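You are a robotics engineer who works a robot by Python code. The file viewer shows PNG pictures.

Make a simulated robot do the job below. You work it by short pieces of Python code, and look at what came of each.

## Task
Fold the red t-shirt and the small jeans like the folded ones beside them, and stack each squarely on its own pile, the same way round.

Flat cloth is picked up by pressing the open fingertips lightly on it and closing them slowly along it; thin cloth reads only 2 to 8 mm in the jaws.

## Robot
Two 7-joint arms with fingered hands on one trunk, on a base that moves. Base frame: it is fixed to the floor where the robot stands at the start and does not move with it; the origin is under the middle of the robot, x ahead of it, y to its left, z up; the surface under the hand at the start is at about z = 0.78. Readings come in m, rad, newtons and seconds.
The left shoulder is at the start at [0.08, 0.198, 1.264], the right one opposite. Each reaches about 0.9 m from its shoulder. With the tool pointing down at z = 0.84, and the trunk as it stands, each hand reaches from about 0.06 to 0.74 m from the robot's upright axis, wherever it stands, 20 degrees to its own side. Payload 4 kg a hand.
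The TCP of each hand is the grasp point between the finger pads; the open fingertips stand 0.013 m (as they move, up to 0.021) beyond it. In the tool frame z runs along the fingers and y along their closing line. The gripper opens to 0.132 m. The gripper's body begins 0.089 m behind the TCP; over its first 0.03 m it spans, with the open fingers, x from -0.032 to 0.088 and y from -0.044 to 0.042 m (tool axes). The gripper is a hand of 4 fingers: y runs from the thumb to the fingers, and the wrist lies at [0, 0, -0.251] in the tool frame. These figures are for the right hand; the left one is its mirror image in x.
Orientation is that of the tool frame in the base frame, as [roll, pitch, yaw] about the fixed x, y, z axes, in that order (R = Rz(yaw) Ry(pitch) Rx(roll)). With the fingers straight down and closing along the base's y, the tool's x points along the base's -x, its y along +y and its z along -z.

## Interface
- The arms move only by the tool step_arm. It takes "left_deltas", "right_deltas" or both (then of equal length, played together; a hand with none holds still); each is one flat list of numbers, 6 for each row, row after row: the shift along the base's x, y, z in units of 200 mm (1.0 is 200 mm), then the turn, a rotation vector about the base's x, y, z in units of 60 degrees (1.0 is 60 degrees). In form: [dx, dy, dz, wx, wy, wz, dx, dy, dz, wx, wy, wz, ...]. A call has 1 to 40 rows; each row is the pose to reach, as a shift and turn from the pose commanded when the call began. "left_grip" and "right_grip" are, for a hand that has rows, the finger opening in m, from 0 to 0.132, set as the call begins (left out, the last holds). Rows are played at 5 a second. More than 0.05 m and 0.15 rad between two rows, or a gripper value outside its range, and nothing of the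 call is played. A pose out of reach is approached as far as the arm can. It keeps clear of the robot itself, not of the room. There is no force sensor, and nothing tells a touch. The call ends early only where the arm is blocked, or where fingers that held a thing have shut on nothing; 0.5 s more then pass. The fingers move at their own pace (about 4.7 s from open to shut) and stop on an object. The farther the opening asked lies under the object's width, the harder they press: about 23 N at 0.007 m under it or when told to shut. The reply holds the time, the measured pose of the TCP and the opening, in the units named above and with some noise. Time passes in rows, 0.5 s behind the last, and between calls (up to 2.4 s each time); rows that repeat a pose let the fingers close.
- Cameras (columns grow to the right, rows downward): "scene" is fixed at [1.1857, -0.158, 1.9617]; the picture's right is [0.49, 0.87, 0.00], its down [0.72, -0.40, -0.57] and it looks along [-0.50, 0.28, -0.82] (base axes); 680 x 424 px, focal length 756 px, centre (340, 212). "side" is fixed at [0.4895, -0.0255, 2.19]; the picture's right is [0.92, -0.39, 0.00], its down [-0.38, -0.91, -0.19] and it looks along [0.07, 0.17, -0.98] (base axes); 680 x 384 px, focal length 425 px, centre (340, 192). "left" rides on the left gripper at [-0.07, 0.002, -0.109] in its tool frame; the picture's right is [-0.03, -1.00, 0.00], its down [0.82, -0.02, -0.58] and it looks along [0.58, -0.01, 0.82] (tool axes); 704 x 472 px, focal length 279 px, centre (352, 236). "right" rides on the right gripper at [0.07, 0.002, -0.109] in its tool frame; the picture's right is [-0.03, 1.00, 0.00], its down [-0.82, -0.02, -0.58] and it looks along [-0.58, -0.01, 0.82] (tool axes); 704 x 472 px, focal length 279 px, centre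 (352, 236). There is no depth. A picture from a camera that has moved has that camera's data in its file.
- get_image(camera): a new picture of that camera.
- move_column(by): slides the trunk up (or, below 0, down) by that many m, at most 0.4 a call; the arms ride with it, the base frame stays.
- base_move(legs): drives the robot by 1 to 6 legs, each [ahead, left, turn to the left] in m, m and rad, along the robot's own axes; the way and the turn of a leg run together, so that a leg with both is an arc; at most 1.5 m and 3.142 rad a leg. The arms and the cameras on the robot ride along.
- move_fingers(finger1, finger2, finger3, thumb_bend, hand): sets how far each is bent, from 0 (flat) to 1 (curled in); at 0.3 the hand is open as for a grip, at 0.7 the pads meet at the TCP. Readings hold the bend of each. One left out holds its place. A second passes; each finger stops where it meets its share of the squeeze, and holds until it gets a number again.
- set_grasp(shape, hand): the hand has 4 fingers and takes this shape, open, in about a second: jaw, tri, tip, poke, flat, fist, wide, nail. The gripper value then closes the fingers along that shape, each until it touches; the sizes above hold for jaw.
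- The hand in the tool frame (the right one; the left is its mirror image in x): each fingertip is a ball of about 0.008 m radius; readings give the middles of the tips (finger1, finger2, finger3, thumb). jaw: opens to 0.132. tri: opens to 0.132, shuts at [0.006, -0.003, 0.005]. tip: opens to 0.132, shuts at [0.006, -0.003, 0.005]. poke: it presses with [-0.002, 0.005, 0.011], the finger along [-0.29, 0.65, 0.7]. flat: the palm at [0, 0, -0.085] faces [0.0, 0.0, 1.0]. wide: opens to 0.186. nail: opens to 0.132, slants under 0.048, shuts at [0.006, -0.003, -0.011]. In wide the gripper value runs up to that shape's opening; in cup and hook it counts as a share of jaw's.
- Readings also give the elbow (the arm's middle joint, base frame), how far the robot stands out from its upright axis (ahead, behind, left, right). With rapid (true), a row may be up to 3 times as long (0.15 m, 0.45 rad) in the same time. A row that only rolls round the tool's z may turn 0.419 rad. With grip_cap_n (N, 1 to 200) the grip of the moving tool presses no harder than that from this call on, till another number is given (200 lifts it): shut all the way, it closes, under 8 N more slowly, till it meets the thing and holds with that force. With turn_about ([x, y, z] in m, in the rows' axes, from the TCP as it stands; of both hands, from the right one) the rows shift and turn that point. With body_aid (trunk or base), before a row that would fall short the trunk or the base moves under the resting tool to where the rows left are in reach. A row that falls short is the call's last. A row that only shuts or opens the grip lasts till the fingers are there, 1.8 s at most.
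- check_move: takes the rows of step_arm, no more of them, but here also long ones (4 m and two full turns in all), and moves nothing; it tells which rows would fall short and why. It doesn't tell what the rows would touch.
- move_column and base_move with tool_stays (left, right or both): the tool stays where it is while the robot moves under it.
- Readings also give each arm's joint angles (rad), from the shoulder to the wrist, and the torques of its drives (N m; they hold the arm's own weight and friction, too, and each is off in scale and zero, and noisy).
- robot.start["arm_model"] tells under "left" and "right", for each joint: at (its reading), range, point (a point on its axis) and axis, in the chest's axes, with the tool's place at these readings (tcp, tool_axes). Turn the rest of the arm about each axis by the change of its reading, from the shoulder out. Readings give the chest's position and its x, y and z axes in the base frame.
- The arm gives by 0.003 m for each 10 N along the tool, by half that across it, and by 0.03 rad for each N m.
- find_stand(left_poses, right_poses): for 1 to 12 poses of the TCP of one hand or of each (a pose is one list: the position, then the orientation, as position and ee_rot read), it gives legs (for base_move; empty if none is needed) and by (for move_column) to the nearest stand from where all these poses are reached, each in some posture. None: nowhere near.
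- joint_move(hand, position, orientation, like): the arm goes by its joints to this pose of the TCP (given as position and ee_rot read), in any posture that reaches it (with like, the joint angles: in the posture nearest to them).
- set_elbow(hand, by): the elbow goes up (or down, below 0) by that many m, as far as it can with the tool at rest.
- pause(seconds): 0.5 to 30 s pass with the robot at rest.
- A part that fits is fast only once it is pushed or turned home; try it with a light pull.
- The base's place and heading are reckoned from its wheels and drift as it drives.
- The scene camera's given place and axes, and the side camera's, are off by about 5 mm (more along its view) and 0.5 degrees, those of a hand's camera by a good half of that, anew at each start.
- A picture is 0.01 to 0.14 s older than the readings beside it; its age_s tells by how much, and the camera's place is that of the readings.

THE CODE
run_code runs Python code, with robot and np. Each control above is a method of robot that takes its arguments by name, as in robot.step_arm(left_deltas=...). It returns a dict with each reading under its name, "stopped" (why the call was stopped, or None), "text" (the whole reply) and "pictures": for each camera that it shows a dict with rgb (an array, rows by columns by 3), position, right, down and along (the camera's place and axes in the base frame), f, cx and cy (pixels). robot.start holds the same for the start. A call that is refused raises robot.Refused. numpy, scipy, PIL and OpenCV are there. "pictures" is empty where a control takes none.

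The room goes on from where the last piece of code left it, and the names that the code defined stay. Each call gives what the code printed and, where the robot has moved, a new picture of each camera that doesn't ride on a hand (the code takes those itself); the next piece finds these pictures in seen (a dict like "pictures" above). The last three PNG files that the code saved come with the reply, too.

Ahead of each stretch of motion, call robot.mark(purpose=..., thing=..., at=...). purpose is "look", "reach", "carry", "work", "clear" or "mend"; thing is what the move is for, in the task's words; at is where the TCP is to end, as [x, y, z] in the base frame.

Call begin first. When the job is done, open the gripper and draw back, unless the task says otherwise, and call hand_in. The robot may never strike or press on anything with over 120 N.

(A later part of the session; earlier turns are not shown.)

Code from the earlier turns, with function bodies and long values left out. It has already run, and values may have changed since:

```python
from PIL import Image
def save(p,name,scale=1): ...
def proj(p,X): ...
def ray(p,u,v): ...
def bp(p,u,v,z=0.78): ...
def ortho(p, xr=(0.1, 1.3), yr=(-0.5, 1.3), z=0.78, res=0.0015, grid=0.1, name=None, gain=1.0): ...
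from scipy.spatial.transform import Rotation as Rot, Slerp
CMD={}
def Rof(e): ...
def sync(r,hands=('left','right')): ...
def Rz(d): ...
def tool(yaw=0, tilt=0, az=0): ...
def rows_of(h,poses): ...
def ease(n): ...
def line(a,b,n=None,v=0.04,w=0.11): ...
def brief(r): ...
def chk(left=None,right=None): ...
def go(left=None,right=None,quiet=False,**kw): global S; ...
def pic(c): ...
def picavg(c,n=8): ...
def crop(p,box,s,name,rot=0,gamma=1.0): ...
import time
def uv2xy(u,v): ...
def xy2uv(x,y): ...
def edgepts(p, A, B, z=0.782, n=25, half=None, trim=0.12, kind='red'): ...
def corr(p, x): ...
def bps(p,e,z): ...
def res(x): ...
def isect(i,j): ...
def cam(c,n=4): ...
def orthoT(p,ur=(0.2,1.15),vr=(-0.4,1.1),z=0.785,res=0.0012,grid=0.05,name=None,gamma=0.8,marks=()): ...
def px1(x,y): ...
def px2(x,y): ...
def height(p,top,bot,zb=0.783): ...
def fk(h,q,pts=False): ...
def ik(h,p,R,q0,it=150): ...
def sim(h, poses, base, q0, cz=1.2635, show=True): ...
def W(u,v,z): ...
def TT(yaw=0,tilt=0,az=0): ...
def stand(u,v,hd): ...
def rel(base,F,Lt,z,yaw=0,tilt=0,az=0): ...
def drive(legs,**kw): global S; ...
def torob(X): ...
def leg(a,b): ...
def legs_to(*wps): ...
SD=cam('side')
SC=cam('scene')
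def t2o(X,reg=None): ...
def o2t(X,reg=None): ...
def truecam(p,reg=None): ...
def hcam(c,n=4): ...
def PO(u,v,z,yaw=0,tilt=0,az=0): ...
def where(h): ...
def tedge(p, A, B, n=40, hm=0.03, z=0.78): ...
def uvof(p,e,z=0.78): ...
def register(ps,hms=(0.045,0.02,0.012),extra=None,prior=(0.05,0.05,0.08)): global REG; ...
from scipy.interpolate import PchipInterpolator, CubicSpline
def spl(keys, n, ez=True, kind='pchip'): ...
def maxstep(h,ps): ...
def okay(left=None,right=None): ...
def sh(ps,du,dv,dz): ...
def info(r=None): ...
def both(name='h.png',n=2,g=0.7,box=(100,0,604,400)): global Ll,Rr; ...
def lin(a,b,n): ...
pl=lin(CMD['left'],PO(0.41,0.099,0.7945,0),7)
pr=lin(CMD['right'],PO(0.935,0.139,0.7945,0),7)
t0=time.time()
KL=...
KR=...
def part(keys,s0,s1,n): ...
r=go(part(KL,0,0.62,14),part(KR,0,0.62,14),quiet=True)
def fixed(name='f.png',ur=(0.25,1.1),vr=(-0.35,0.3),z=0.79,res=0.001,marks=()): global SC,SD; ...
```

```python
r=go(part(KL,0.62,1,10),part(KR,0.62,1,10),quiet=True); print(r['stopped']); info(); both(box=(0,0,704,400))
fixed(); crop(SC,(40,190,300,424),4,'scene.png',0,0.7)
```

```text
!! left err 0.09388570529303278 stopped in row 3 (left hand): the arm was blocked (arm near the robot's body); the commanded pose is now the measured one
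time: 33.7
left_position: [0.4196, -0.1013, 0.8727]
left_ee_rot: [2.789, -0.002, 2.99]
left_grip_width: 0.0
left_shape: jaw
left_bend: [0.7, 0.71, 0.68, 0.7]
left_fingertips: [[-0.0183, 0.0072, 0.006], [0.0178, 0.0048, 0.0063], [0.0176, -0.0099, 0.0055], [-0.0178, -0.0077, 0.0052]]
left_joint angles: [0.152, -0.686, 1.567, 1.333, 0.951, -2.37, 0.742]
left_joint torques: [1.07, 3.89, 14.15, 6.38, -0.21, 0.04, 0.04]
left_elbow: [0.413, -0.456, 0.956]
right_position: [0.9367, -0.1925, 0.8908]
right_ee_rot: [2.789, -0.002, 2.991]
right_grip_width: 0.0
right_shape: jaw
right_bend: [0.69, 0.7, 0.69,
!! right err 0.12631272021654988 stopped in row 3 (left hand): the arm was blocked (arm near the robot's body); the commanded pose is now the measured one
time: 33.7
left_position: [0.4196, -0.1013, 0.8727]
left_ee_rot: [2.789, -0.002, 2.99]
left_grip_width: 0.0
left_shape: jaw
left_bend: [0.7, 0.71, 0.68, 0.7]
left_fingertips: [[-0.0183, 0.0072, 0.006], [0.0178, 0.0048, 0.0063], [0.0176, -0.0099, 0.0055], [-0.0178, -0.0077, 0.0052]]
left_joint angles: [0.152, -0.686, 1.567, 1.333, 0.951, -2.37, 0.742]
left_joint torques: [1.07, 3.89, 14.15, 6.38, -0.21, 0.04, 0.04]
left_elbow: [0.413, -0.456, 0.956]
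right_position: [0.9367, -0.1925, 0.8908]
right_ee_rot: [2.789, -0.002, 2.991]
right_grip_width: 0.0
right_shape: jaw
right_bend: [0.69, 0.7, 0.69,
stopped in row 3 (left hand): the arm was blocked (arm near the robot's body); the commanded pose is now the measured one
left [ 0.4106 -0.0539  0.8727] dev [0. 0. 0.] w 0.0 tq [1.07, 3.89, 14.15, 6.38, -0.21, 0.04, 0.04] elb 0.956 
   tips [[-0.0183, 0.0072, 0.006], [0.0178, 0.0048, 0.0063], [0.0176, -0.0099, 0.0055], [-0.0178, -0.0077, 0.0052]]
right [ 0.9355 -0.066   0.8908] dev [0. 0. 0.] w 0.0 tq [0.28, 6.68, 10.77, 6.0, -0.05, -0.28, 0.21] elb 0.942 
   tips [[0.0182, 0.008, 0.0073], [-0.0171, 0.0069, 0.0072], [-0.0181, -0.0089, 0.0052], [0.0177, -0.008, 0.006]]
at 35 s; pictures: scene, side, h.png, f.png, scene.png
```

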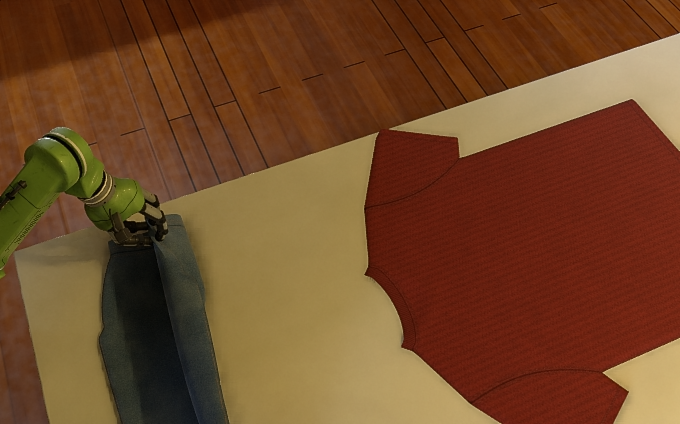

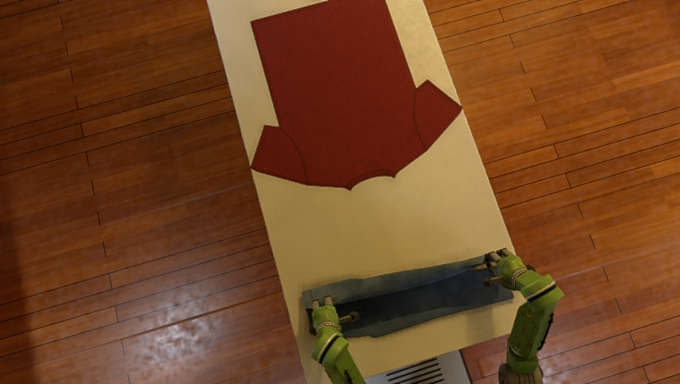

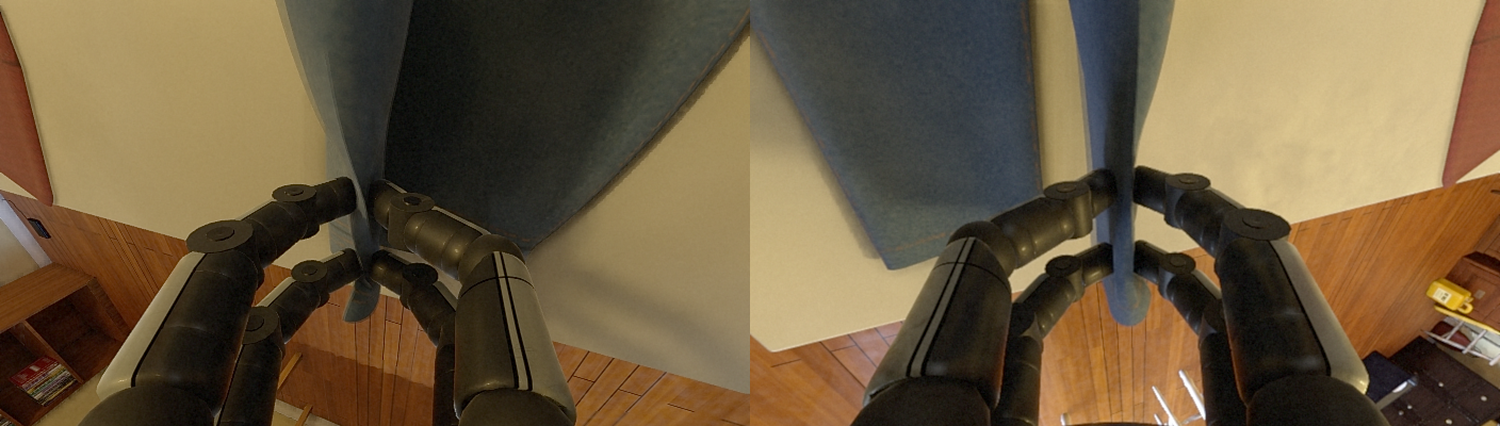

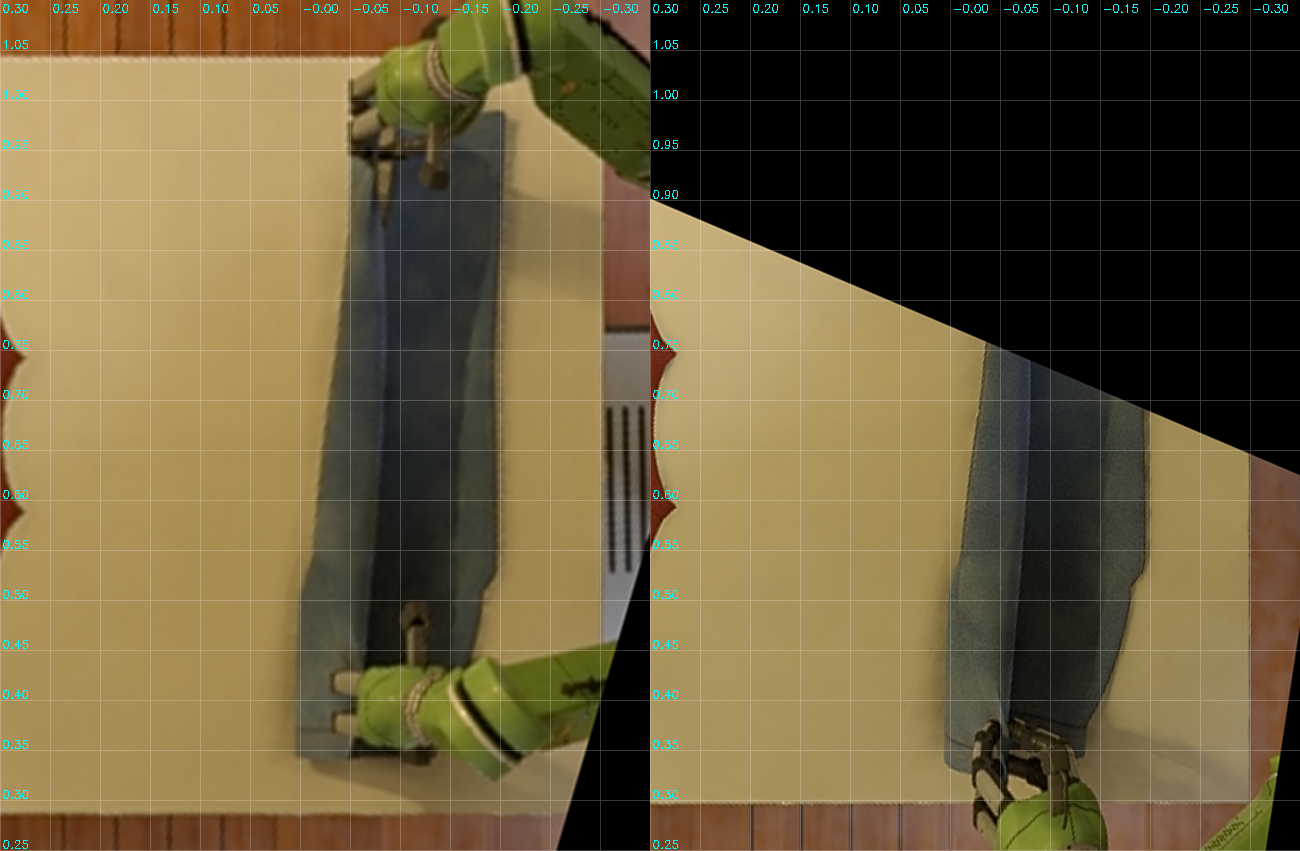

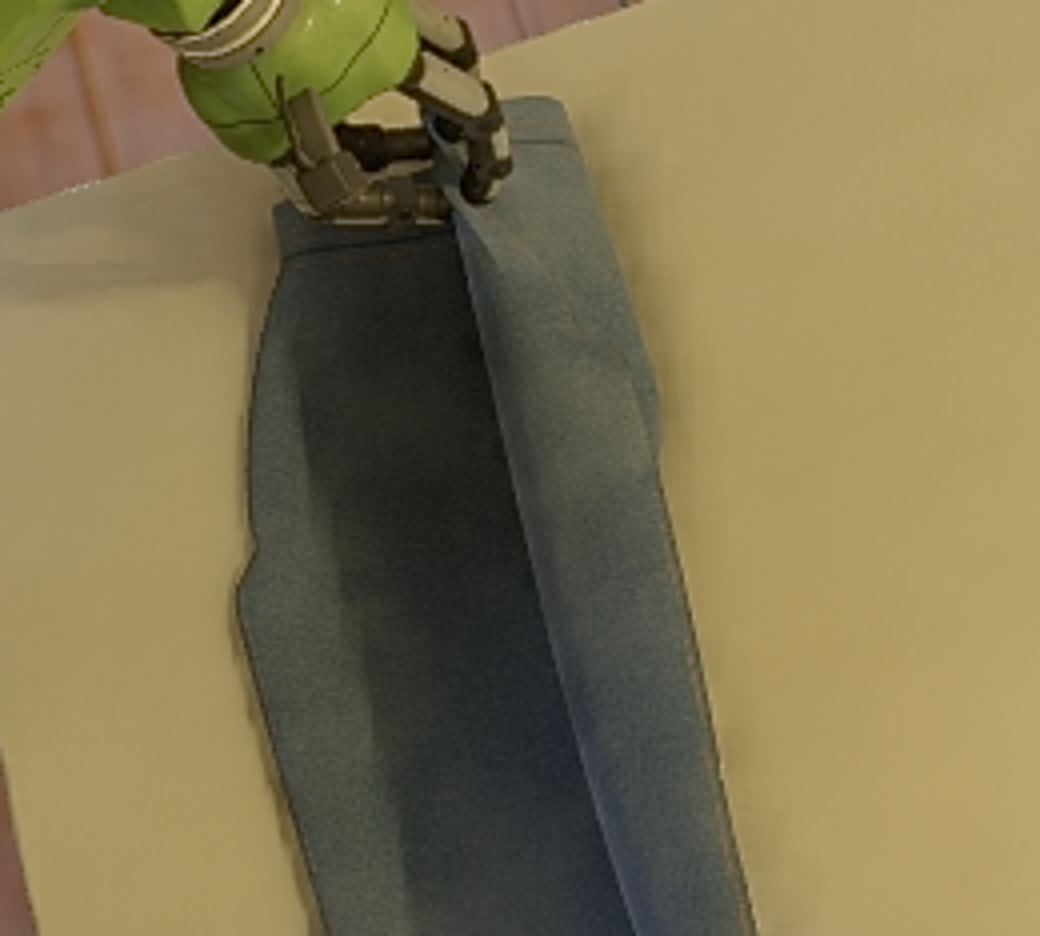

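```python
r=drive([[-0.13,0,0]],tool_stays='both'); print(where('left'),where('right'))
Ll=cam('left'); Rr=cam('right'); register([Ll,Rr],hms=(0.02,0.012),prior=(0.004,0.004,0.006)); print(where('left'),where('right'))
```

```text
time 37.6 | stopped None
left_position [0.4196, -0.1033, 0.8731] | left_ee_rot [2.787, -0.002, 2.99] | left_grip_width 0.0
left_joint angles [0.108, -0.065, 1.332, 0.852, 0.826, -2.206, 0.665]
right_position [0.9367, -0.1947, 0.8917] | right_ee_rot [2.787, -0.002, 2.99] | right_grip_width 0.0
right_joint angles [0.195, -0.009, 1.14, 1.148, 2.225, 2.498, 2.019]
robot x, y, heading [0.5842, -0.7371, 1.441] | chest position [0.5831, -0.7333, 1.1646]
[ 0.4109 -0.0559  0.8731] [ 0.9359 -0.0681  0.8917]
near 25 res 0.0016 sd 0.0007
far 23 res -0.0020 sd 0.0005
REG [ 0.0246  0.015  -0.0463] robot in table axes [ 0.668 -0.658] 91.4
[ 0.4084 -0.0564  0.8731] [ 0.9334 -0.0676  0.8917]
at 38 s; pictures: scene, side
```

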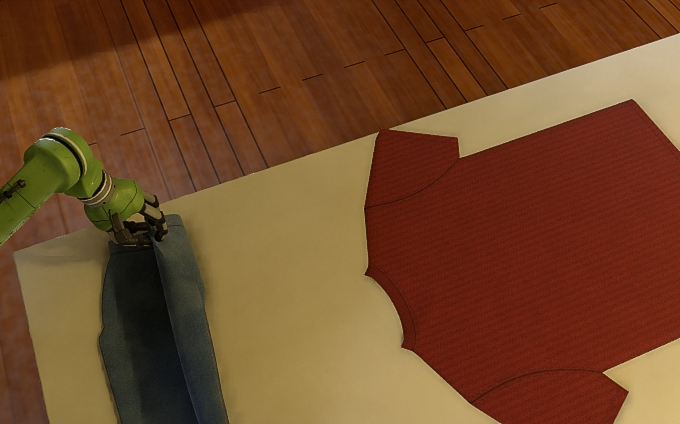

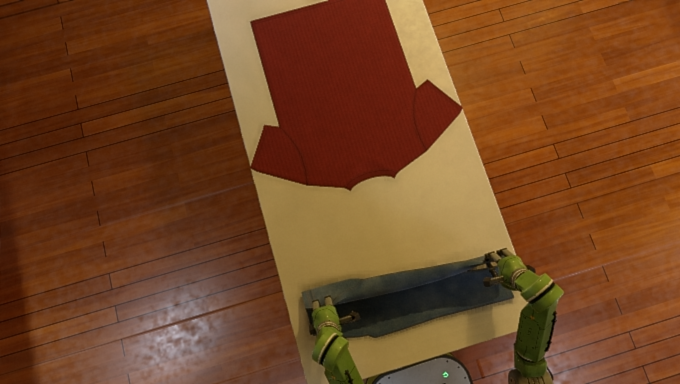

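```python
def cur(h):
    p,R=CMD[h]; X=o2t(p); return list(np.r_[xy2uv(X[0],X[1]),X[2]])
KL=[(0,*cur('left'),0,20,90),(0.5,0.4085,-0.098,0.848,0,30,90),(1,0.4085,-0.128,0.815,0,37,90)]
KR=[(0,*cur('right'),0,20,90),(0.5,0.9335,-0.122,0.855,0,30,90),(1,0.9335,-0.167,0.815,0,37,90)]
pl,pr=part(KL,0,1,10),part(KR,0,1,10); o=okay(pl,pr); print(o)
if o=='ok':
    r=go(pl,pr,quiet=True); print(r['stopped']); info(); both(box=(0,0,704,400))
    fixed(); crop(SC,(40,190,300,424),4,'scene.png',0,0.7)
```

```text
ok
None
left [ 0.408  -0.1275  0.8149] dev [-0.0004  0.0005 -0.0001] w 0.0 tq [0.76, 4.64, 13.06, 6.29, -0.24, 0.38, 0.15] elb 0.906 
   tips [[-0.0183, 0.0072, 0.006], [0.0178, 0.0058, 0.0065], [0.0176, -0.0099, 0.0055], [-0.0178, -0.0077, 0.0052]]
right [ 0.9336 -0.1664  0.8154] dev [0.0001 0.0006 0.0004] w 0.0 tq [0.34, 5.19, 8.46, 6.39, 0.07, -0.67, 0.25] elb 0.867 
   tips [[0.0179, 0.0088, 0.0073], [-0.0182, 0.0079, 0.0075], [-0.0181, -0.0089, 0.0052], [0.0177, -0.008, 0.006]]
at 41 s; pictures: scene, side, h.png, f.png, scene.png
```

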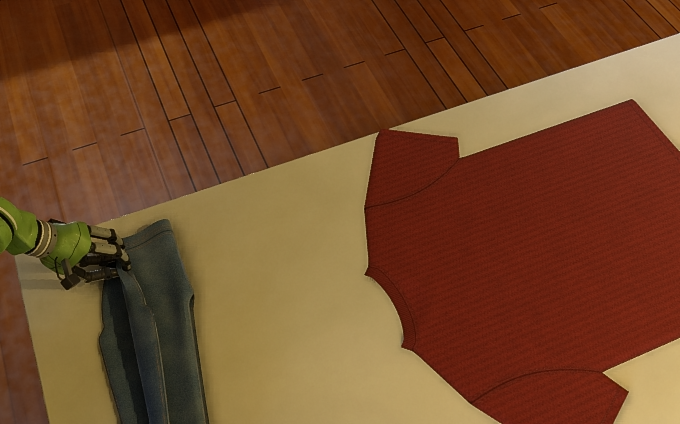

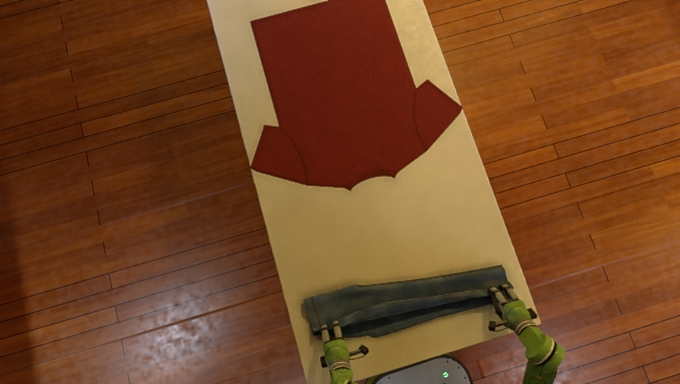

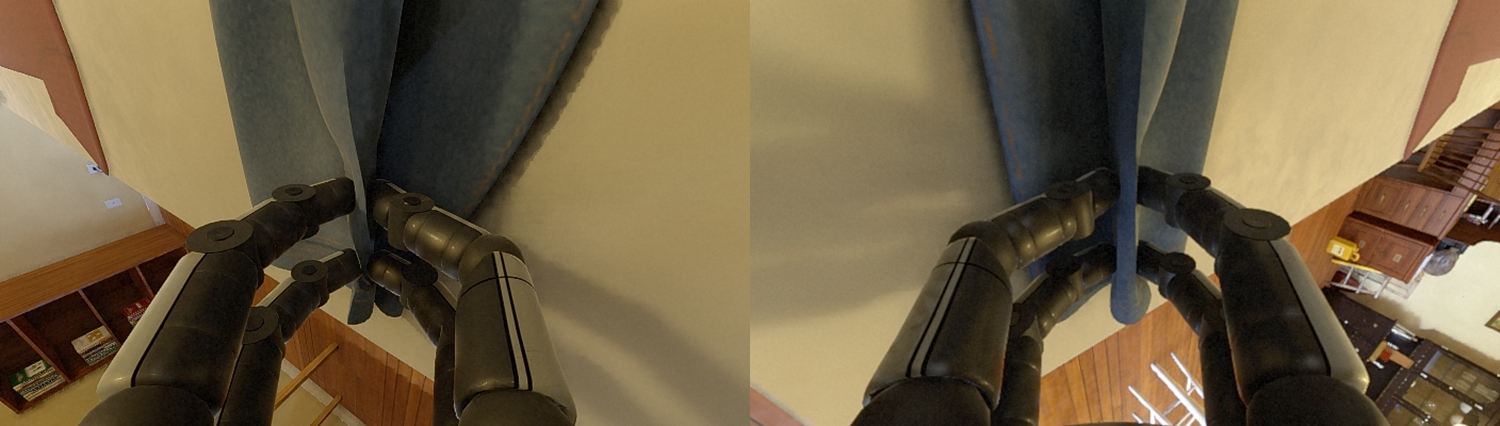

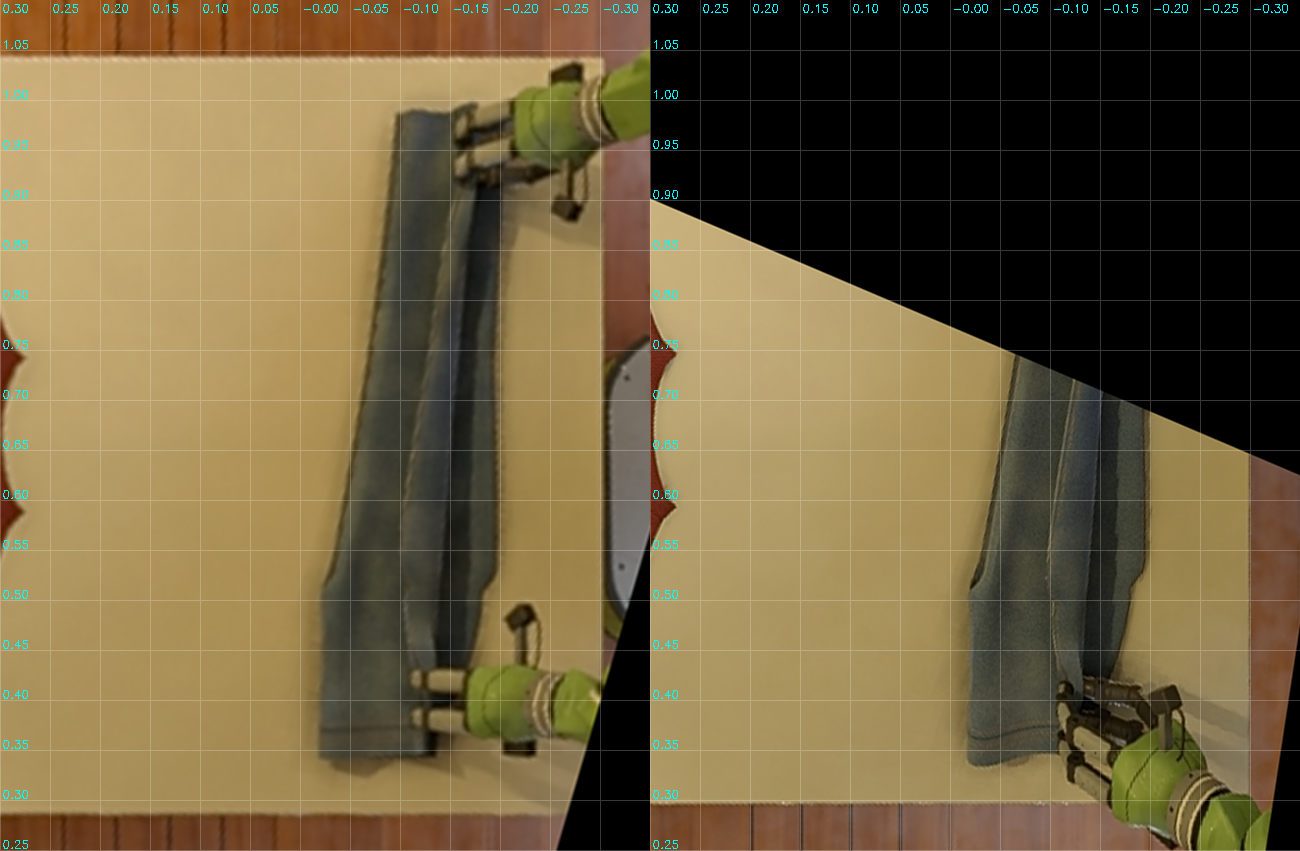

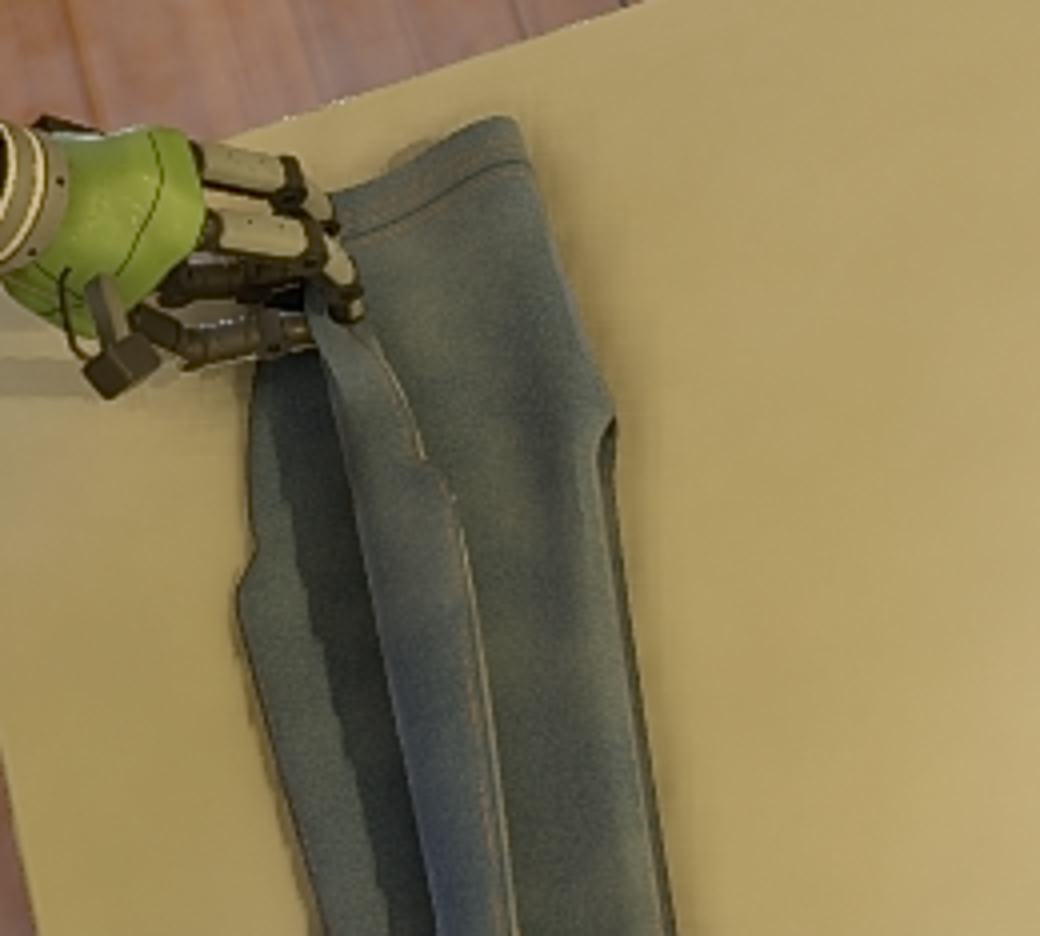

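```python
def keysrel(h,ks):
    c=cur(h); return [(k[0],c[0]+k[1],c[1]+k[2],c[2]+k[3],*k[4:]) for k in ks]
ks=[(0,0,0,0,0,37,90),(0.3,0,-0.004,0.004,0,37,90),(0.65,0,-0.035,0.014,0,37,90),(1,0,-0.075,0.05,0,33,90)]
pl=spl(keysrel('left',ks),12,ez=False); pr=spl(keysrel('right',ks),12,ez=False); o=okay(pl,pr); print(o)
if o=='ok':
    robot.mark(purpose='clear',thing='small jeans',at=list(pr[-1][0]))
    r=go(pl,pr,quiet=True,left_grip=0.05,right_grip=0.05); print(r['stopped']); both(box=(0,0,704,400))
    fixed(); crop(SC,(40,190,300,424),4,'scene.png',0,0.7)
```

```text
ok
!! left err 0.05931736058676581 stopped in row 9 (left hand): the arm was blocked (arm near the robot's body); the commanded pose is now the measured one
time: 43.7
left_position: [0.4033, -0.203, 0.827]
left_ee_rot: [2.501, 0.0, 2.99]
left_grip_width: 0.0494
left_shape: jaw
left_bend: [0.55, 0.55, 0.55, 0.55]
left_fingertips: [[-0.0178, 0.0322, 0.0052], [0.0185, 0.0325, 0.0042], [0.018, -0.0329, 0.0063], [-0.018, -0.0327, 0.0048]]
left_joint angles: [0.19, -0.682, 1.145, 1.674, 0.698, -1.82, 0.393]
left_joint torques: [0.5, 2.6, 12.26, 6.72, 0.05, 0.42, 0.11]
left_elbow: [0.3971, -0.629, 0.896]
right_position: [0.9165, -0.321, 0.8277]
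right_ee_rot: [2.496, 0.0, 2.99]
right_grip_width: 0.0512
right_shape: jaw
right_bend: [0.55, 0.55, 0.55, 0.55
!! right err 0.05960577014874107 stopped in row 9 (left hand): the arm was blocked (arm near the robot's body); the commanded pose is now the measured one
time: 43.7
left_position: [0.4033, -0.203, 0.827]
left_ee_rot: [2.501, 0.0, 2.99]
left_grip_width: 0.0494
left_shape: jaw
left_bend: [0.55, 0.55, 0.55, 0.55]
left_fingertips: [[-0.0178, 0.0322, 0.0052], [0.0185, 0.0325, 0.0042], [0.018, -0.0329, 0.0063], [-0.018, -0.0327, 0.0048]]
left_joint angles: [0.19, -0.682, 1.145, 1.674, 0.698, -1.82, 0.393]
left_joint torques: [0.5, 2.6, 12.26, 6.72, 0.05, 0.42, 0.11]
left_elbow: [0.3971, -0.629, 0.896]
right_position: [0.9165, -0.321, 0.8277]
right_ee_rot: [2.496, 0.0, 2.99]
right_grip_width: 0.0512
right_shape: jaw
right_bend: [0.55, 0.55, 0.55, 0.55
stopped in row 9 (left hand): the arm was blocked (arm near the robot's body); the commanded pose is now the measured one
at 44 s; pictures: scene, side, h.png, f.png, scene.png
```

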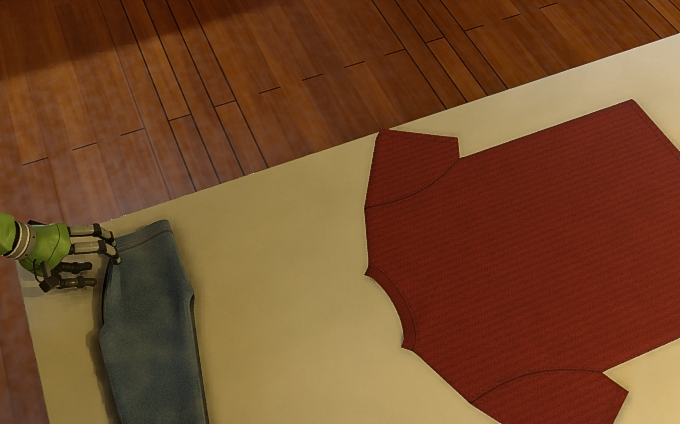

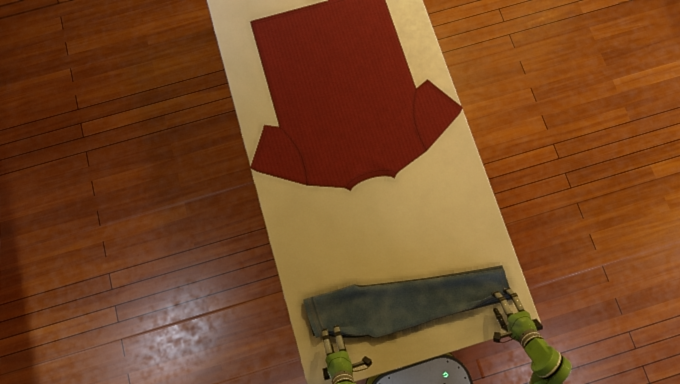

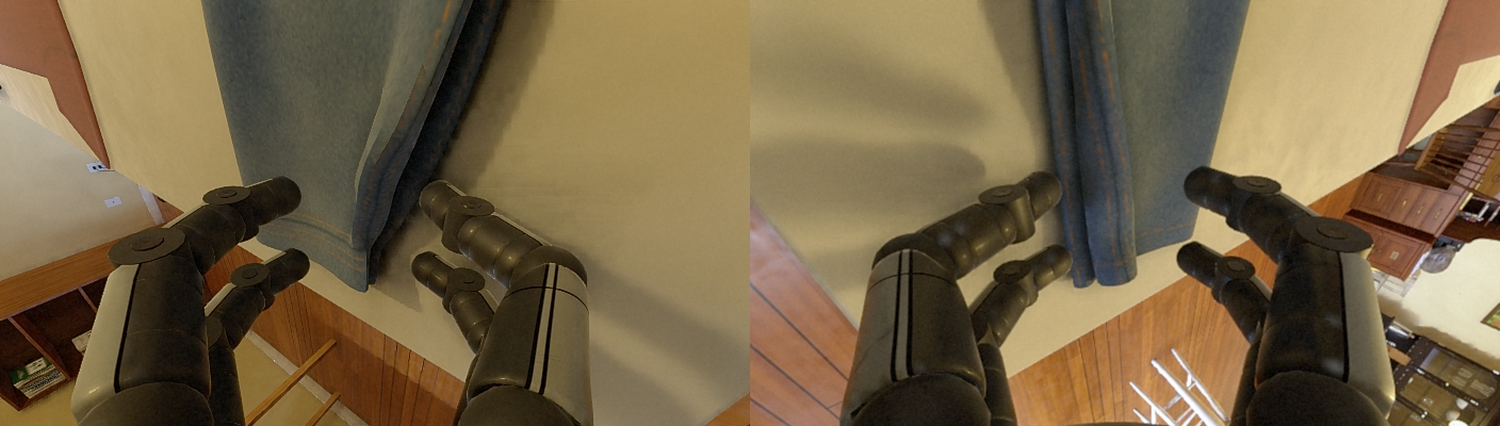

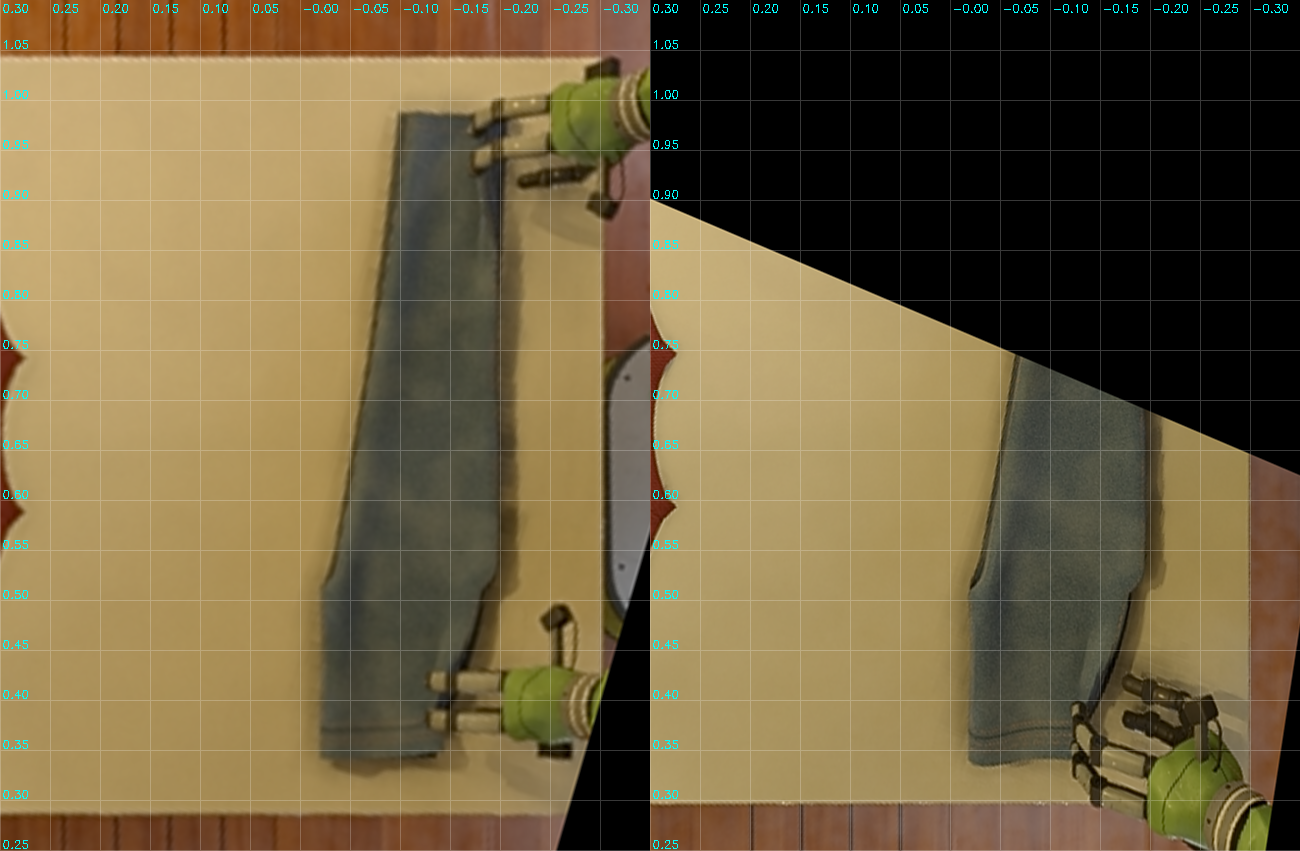

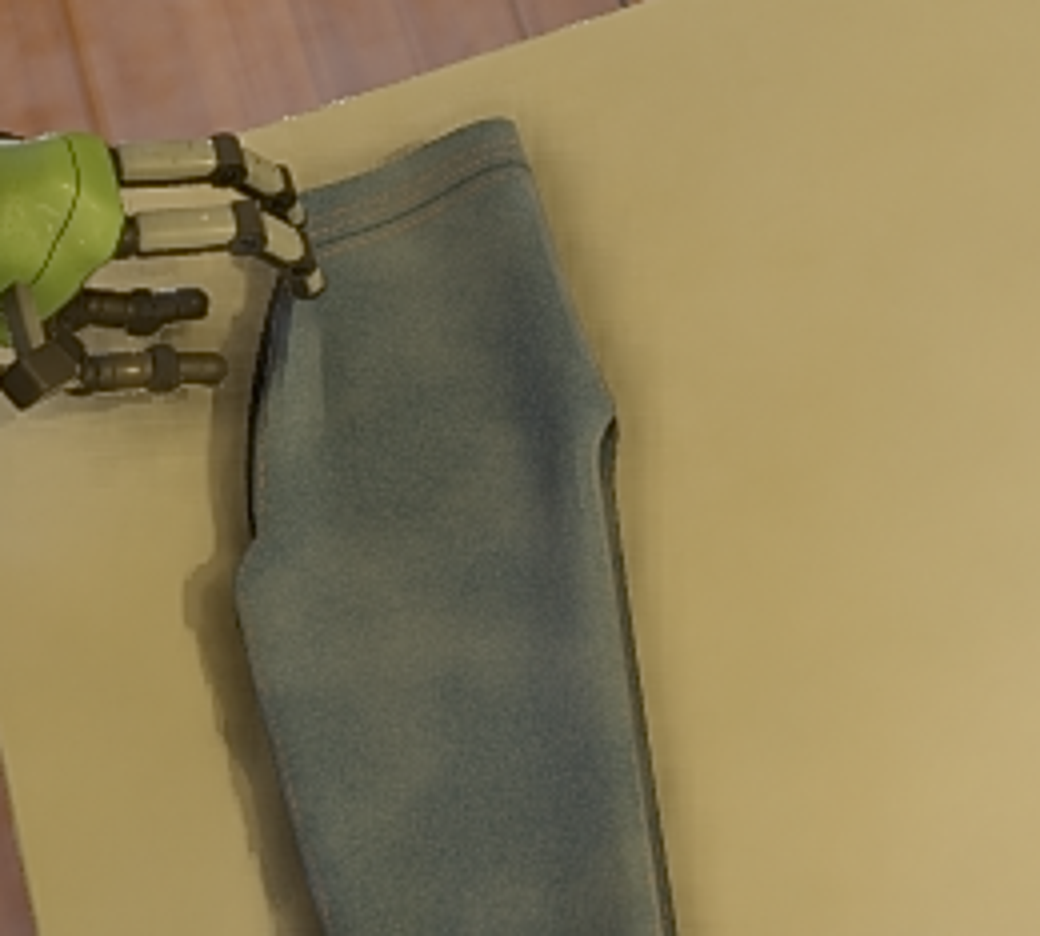

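```python
def path(h,keys,n,ez=True,start=None):
    # keys: (s,pose) after the present commanded pose
    a=start or CMD[h]; ks=[(0,a)]+list(keys); s=[k[0] for k in ks]
    f=PchipInterpolator(s,np.array([k[1][0] for k in ks]))
    rv=[(k[1][1]*a[1].inv()).as_rotvec() for k in ks]; g=PchipInterpolator(s,np.array(rv))
    ss=ease(n) if ez else np.linspace(0,1,n+1)[1:]
    return [(f(t),Rot.from_rotvec(g(t))*a[1]) for t in ss]
def run(pl=None,pr=None,**kw):
    for h,p in(('left',pl),('right',pr)):
        if p is not None:
            m=maxstep(h,p)
            if m[0]>0.05 or m[1]>0.15: print('STEP too big',h,m); return None
    o=okay(pl,pr)
    if o!='ok': print(o); return None
    r=go(pl,pr,quiet=True,**kw)
    for h in('left','right'): print(h,where(h),'dev',(np.array(r[h+'_position'])-CMD[h][0]).round(4),'w',r[h+'_grip_width'],'q',np.round(r[h+'_joint angles'],2),'tq',r[h+'_joint torques'][1:4],'elb',r[h+'_elbow'][2])
    return r
print(cur('left'),cur('right'))
cl,cr=cur('left'),cur('right')
pl=path('left',[(0.25,PO(cl[0]-0.005,cl[1],0.862,-8,30,90)),(0.6,PO(0.34,-0.12,0.885,-50,13,75)),(1,PO(0.29,-0.09,0.875,-90,7,0))],18)
pr=path('right',[(0.25,PO(cr[0]+0.003,cr[1],0.862,8,30,90)),(0.65,PO(0.96,-0.165,0.868,62,11,115)),(1,PO(0.968,-0.151,0.835,90,7,180))],18)
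robot.mark(purpose='reach',thing='small jeans',at=list(pr[-1][0]))
r=run(pl,pr,left_grip=0.05,right_grip=0.047)
if r: both(box=(0,0,704,400)); fixed()
```

```text
[np.float64(0.40759009175923516), np.float64(-0.15746186945016502), np.float64(0.8269999999999998)] [np.float64(0.9328046942332722), np.float64(-0.19551264274111363), np.float64(0.8276999999999999)]
STEP too big left (np.float64(0.019825711223718005), 0.19097032661980698)
at 44 s; pictures: none, as the robot has not moved
```

```python
def retime(h,ps,v=0.035,w=0.125,start=None,nmin=3):
    a=[start or CMD[h]]+ps
    d=np.array([np.hypot(np.linalg.norm(a[i+1][0]-a[i][0])/v,(a[i+1][1]*a[i][1].inv()).magnitude()/w) for i in range(len(ps))])
    return a,np.r_[0,np.cumsum(d+1e-9)]
def sample(a,c,cs):
    sl=Slerp(c,Rot.concatenate([x[1] for x in a])); Pp=np.array([x[0] for x in a])
    return [(np.array([np.interp(t,c,Pp[:,k]) for k in range(3)]),sl(min(t,c[-1]))) for t in cs]
def ramp(n):
    w=np.minimum(1,np.minimum(np.arange(1,n+1)/2.5,np.arange(n,0,-1)/3.0)); return np.cumsum(w)/w.sum()
def plan(kl=None,kr=None,v=0.035,w=0.125,nmin=4):
    out={}; tot=0
    for h,k in(('left',kl),('right',kr)):
        if k is not None: out[h]=retime(h,path(h,k,120,ez=False),v,w); tot=max(tot,out[h][1][-1])
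    n=max(nmin,int(np.ceil(tot+1.7)))
    return [sample(*out[h],ramp(n)*out[h][1][-1]) if h in out else None for h in('left','right')]
pl,pr=plan([(0.25,PO(cl[0]-0.005,cl[1],0.862,-8,30,90)),(0.6,PO(0.34,-0.12,0.885,-50,13,75)),(1,PO(0.29,-0.09,0.875,-90,7,0))],
 [(0.25,PO(cr[0]+0.003,cr[1],0.862,8,30,90)),(0.65,PO(0.96,-0.165,0.868,62,11,115)),(1,PO(0.968,-0.151,0.835,90,7,180))])
print(len(pl))
r=run(pl,pr,left_grip=0.05,right_grip=0.047)
if r: both(box=(0,0,704,400)); fixed()
```

```text
17
left [ 0.2902 -0.09    0.8751] dev [ 0.0002 -0.0001  0.0001] w 0.0494 q [ 0.38  0.42  1.06  0.53  1.4  -2.83 -0.65] tq [14.33, 13.6, 6.45] elb 1.029
right [ 0.9682 -0.1513  0.8352] dev [ 0.0002 -0.0003  0.0002] w 0.0463 q [ 0.34 -0.16  1.54  0.59  2.14  2.68  0.17] tq [13.71, 11.51, 5.72] elb 1.0
at 48 s; pictures: scene, side, h.png, f.png
```

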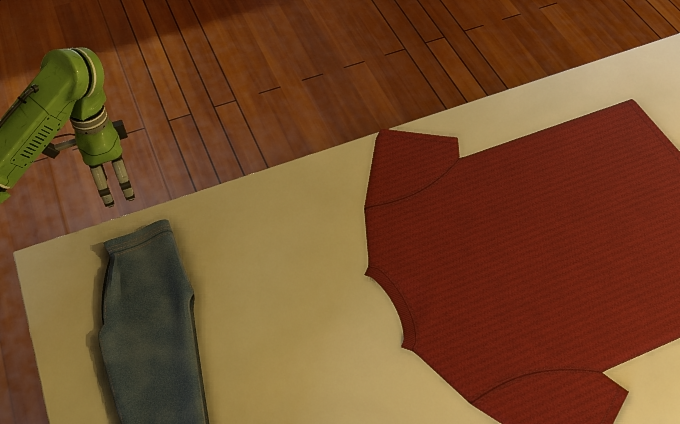

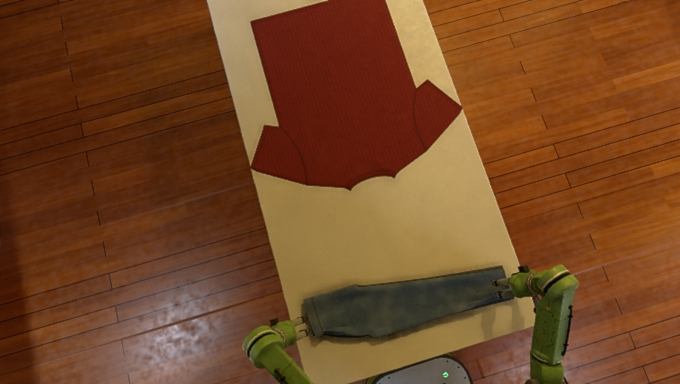

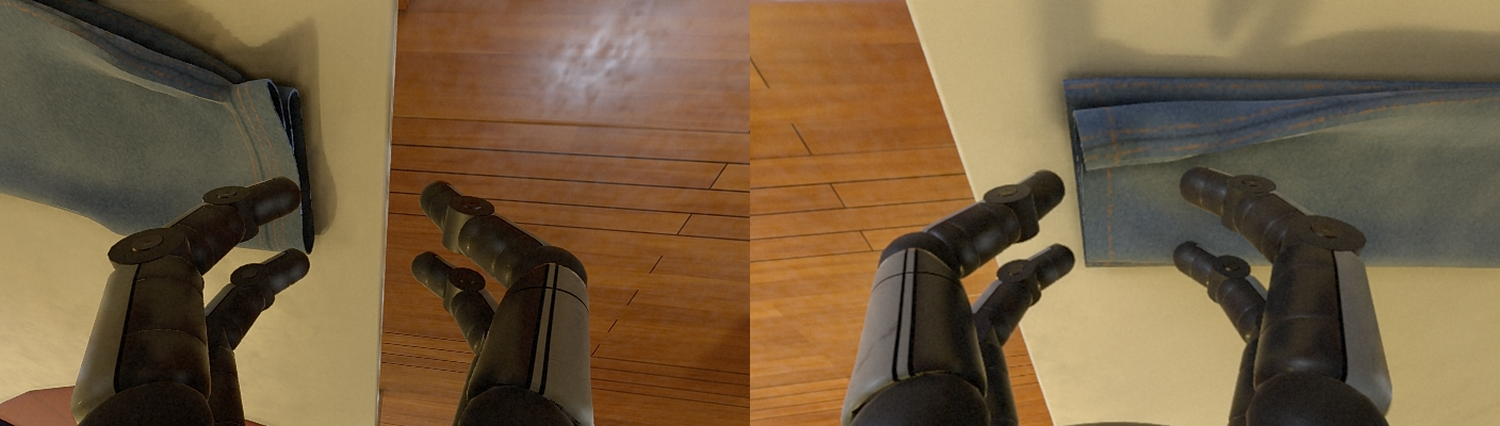

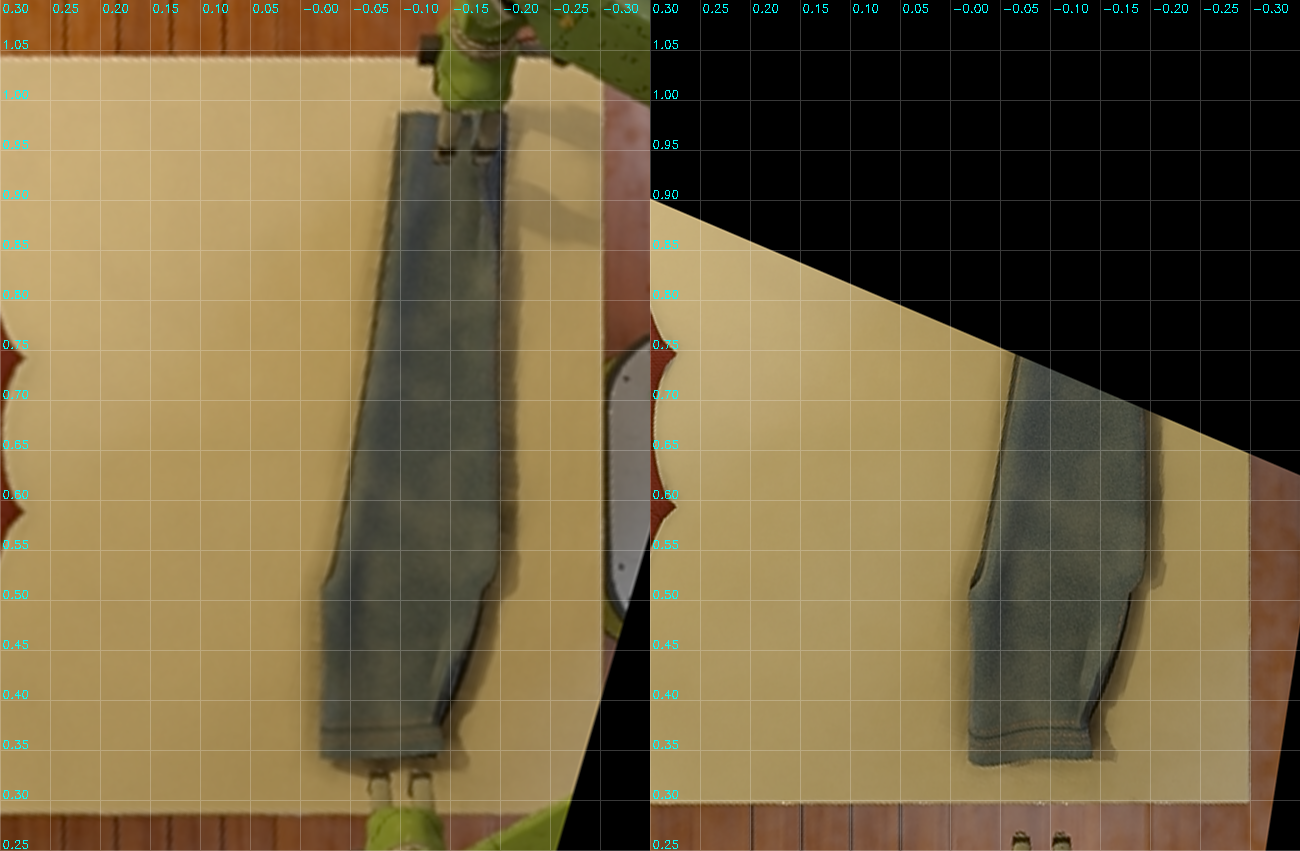

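```python
a=orthoT(Rr,ur=(0.82,1.07),vr=(-0.26,0.0),z=0.787,res=0.0004,grid=0.02,gamma=0.6); b_=orthoT(Ll,ur=(0.27,0.52),vr=(-0.24,0.02),z=0.79,res=0.0004,grid=0.02,gamma=0.6)
Image.fromarray(np.hstack([a,b_])).save('o1.png')
```

```text
Traceback (most recent call last):
  File "code30", line 3, in <module>
    Image.fromarray(np.hstack([a,b_])).save('o1.png')
                    ~~~~~~~~~^^^^^^^^
ValueError: all the input array dimensions except for the concatenation axis must match exactly, but along dimension 0, the array at index 0 has size 626 and the array at index 1 has size 625
at 48 s; pictures: none, as the robot has not moved
```

```python
def hs(ims,name):
    H=min(i.shape[0] for i in ims); Image.fromarray(np.hstack([i[:H] for i in ims])).save(name)
hs([a,b_],'o1.png')
```

```text
at 48 s; pictures: o1.png
```

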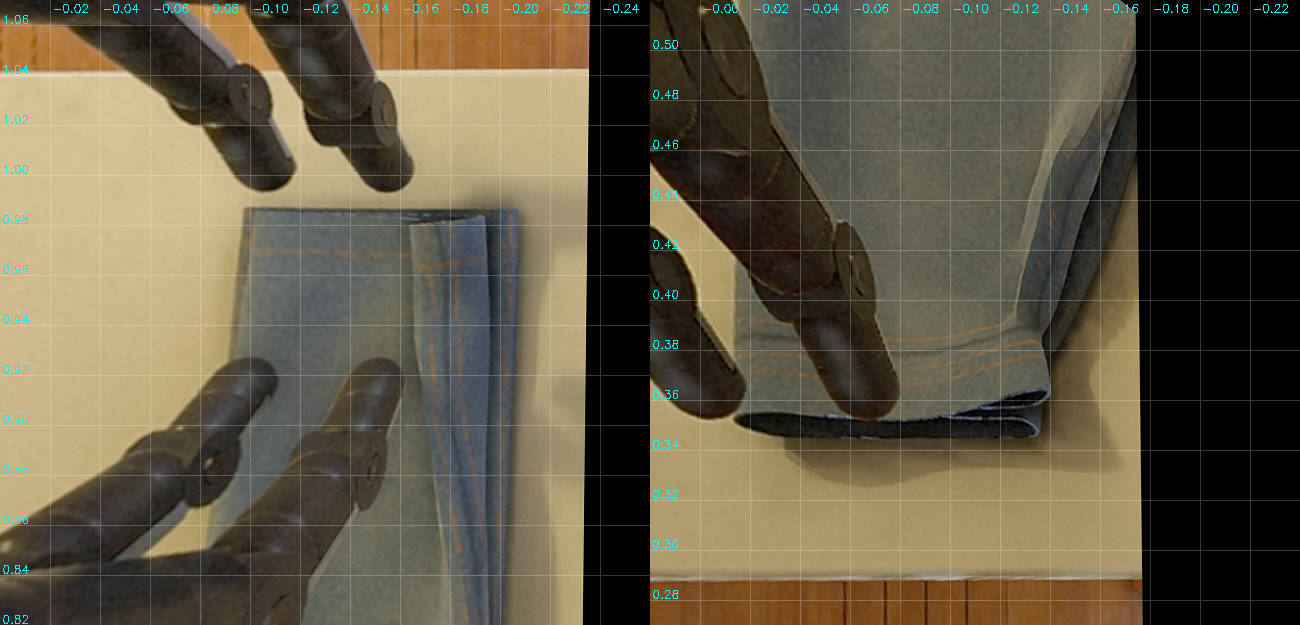

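```python
pl,pr=plan(None,[(1,PO(0.968,-0.147,0.7945,90,7,180))],v=0.012)
r=run(None,pr); info(); both(box=(0,0,704,400))
```

```text
left [ 0.2899 -0.0907  0.8751] dev [-0.0002 -0.0007  0.0001] w 0.0494 q [ 0.38  0.42  1.05  0.54  1.4  -2.83 -0.65] tq [15.66, 13.95, 6.26] elb 1.029
right [ 0.9681 -0.1479  0.798 ] dev [-0.     -0.001   0.0035] w 0.0465 q [ 0.34 -0.15  1.38  0.7   2.22  2.58  0.26] tq [11.14, 8.69, 4.34] elb 0.974
left [ 0.2899 -0.0907  0.8751] dev [-0.0002 -0.0007  0.0001] w 0.0494 tq [0.1, 15.66, 13.95, 6.26, -0.13, 0.19, -0.01] elb 1.029 
   tips [[-0.0178, 0.0322, 0.0052], [0.0185, 0.0325, 0.0042], [0.018, -0.0329, 0.0063], [-0.018, -0.0327, 0.0048]]
right [ 0.9681 -0.1479  0.798 ] dev [-0.     -0.001   0.0035] w 0.0465 tq [-1.79, 11.14, 8.69, 4.34, 0.51, 0.06, 0.24] elb 0.974 
   tips [[0.0183, 0.0327, 0.0055], [-0.0181, 0.031, 0.0051], [-0.0179, -0.0304, 0.0054], [0.0179, -0.0312, 0.0057]]
at 49 s; pictures: scene, side, h.png
```

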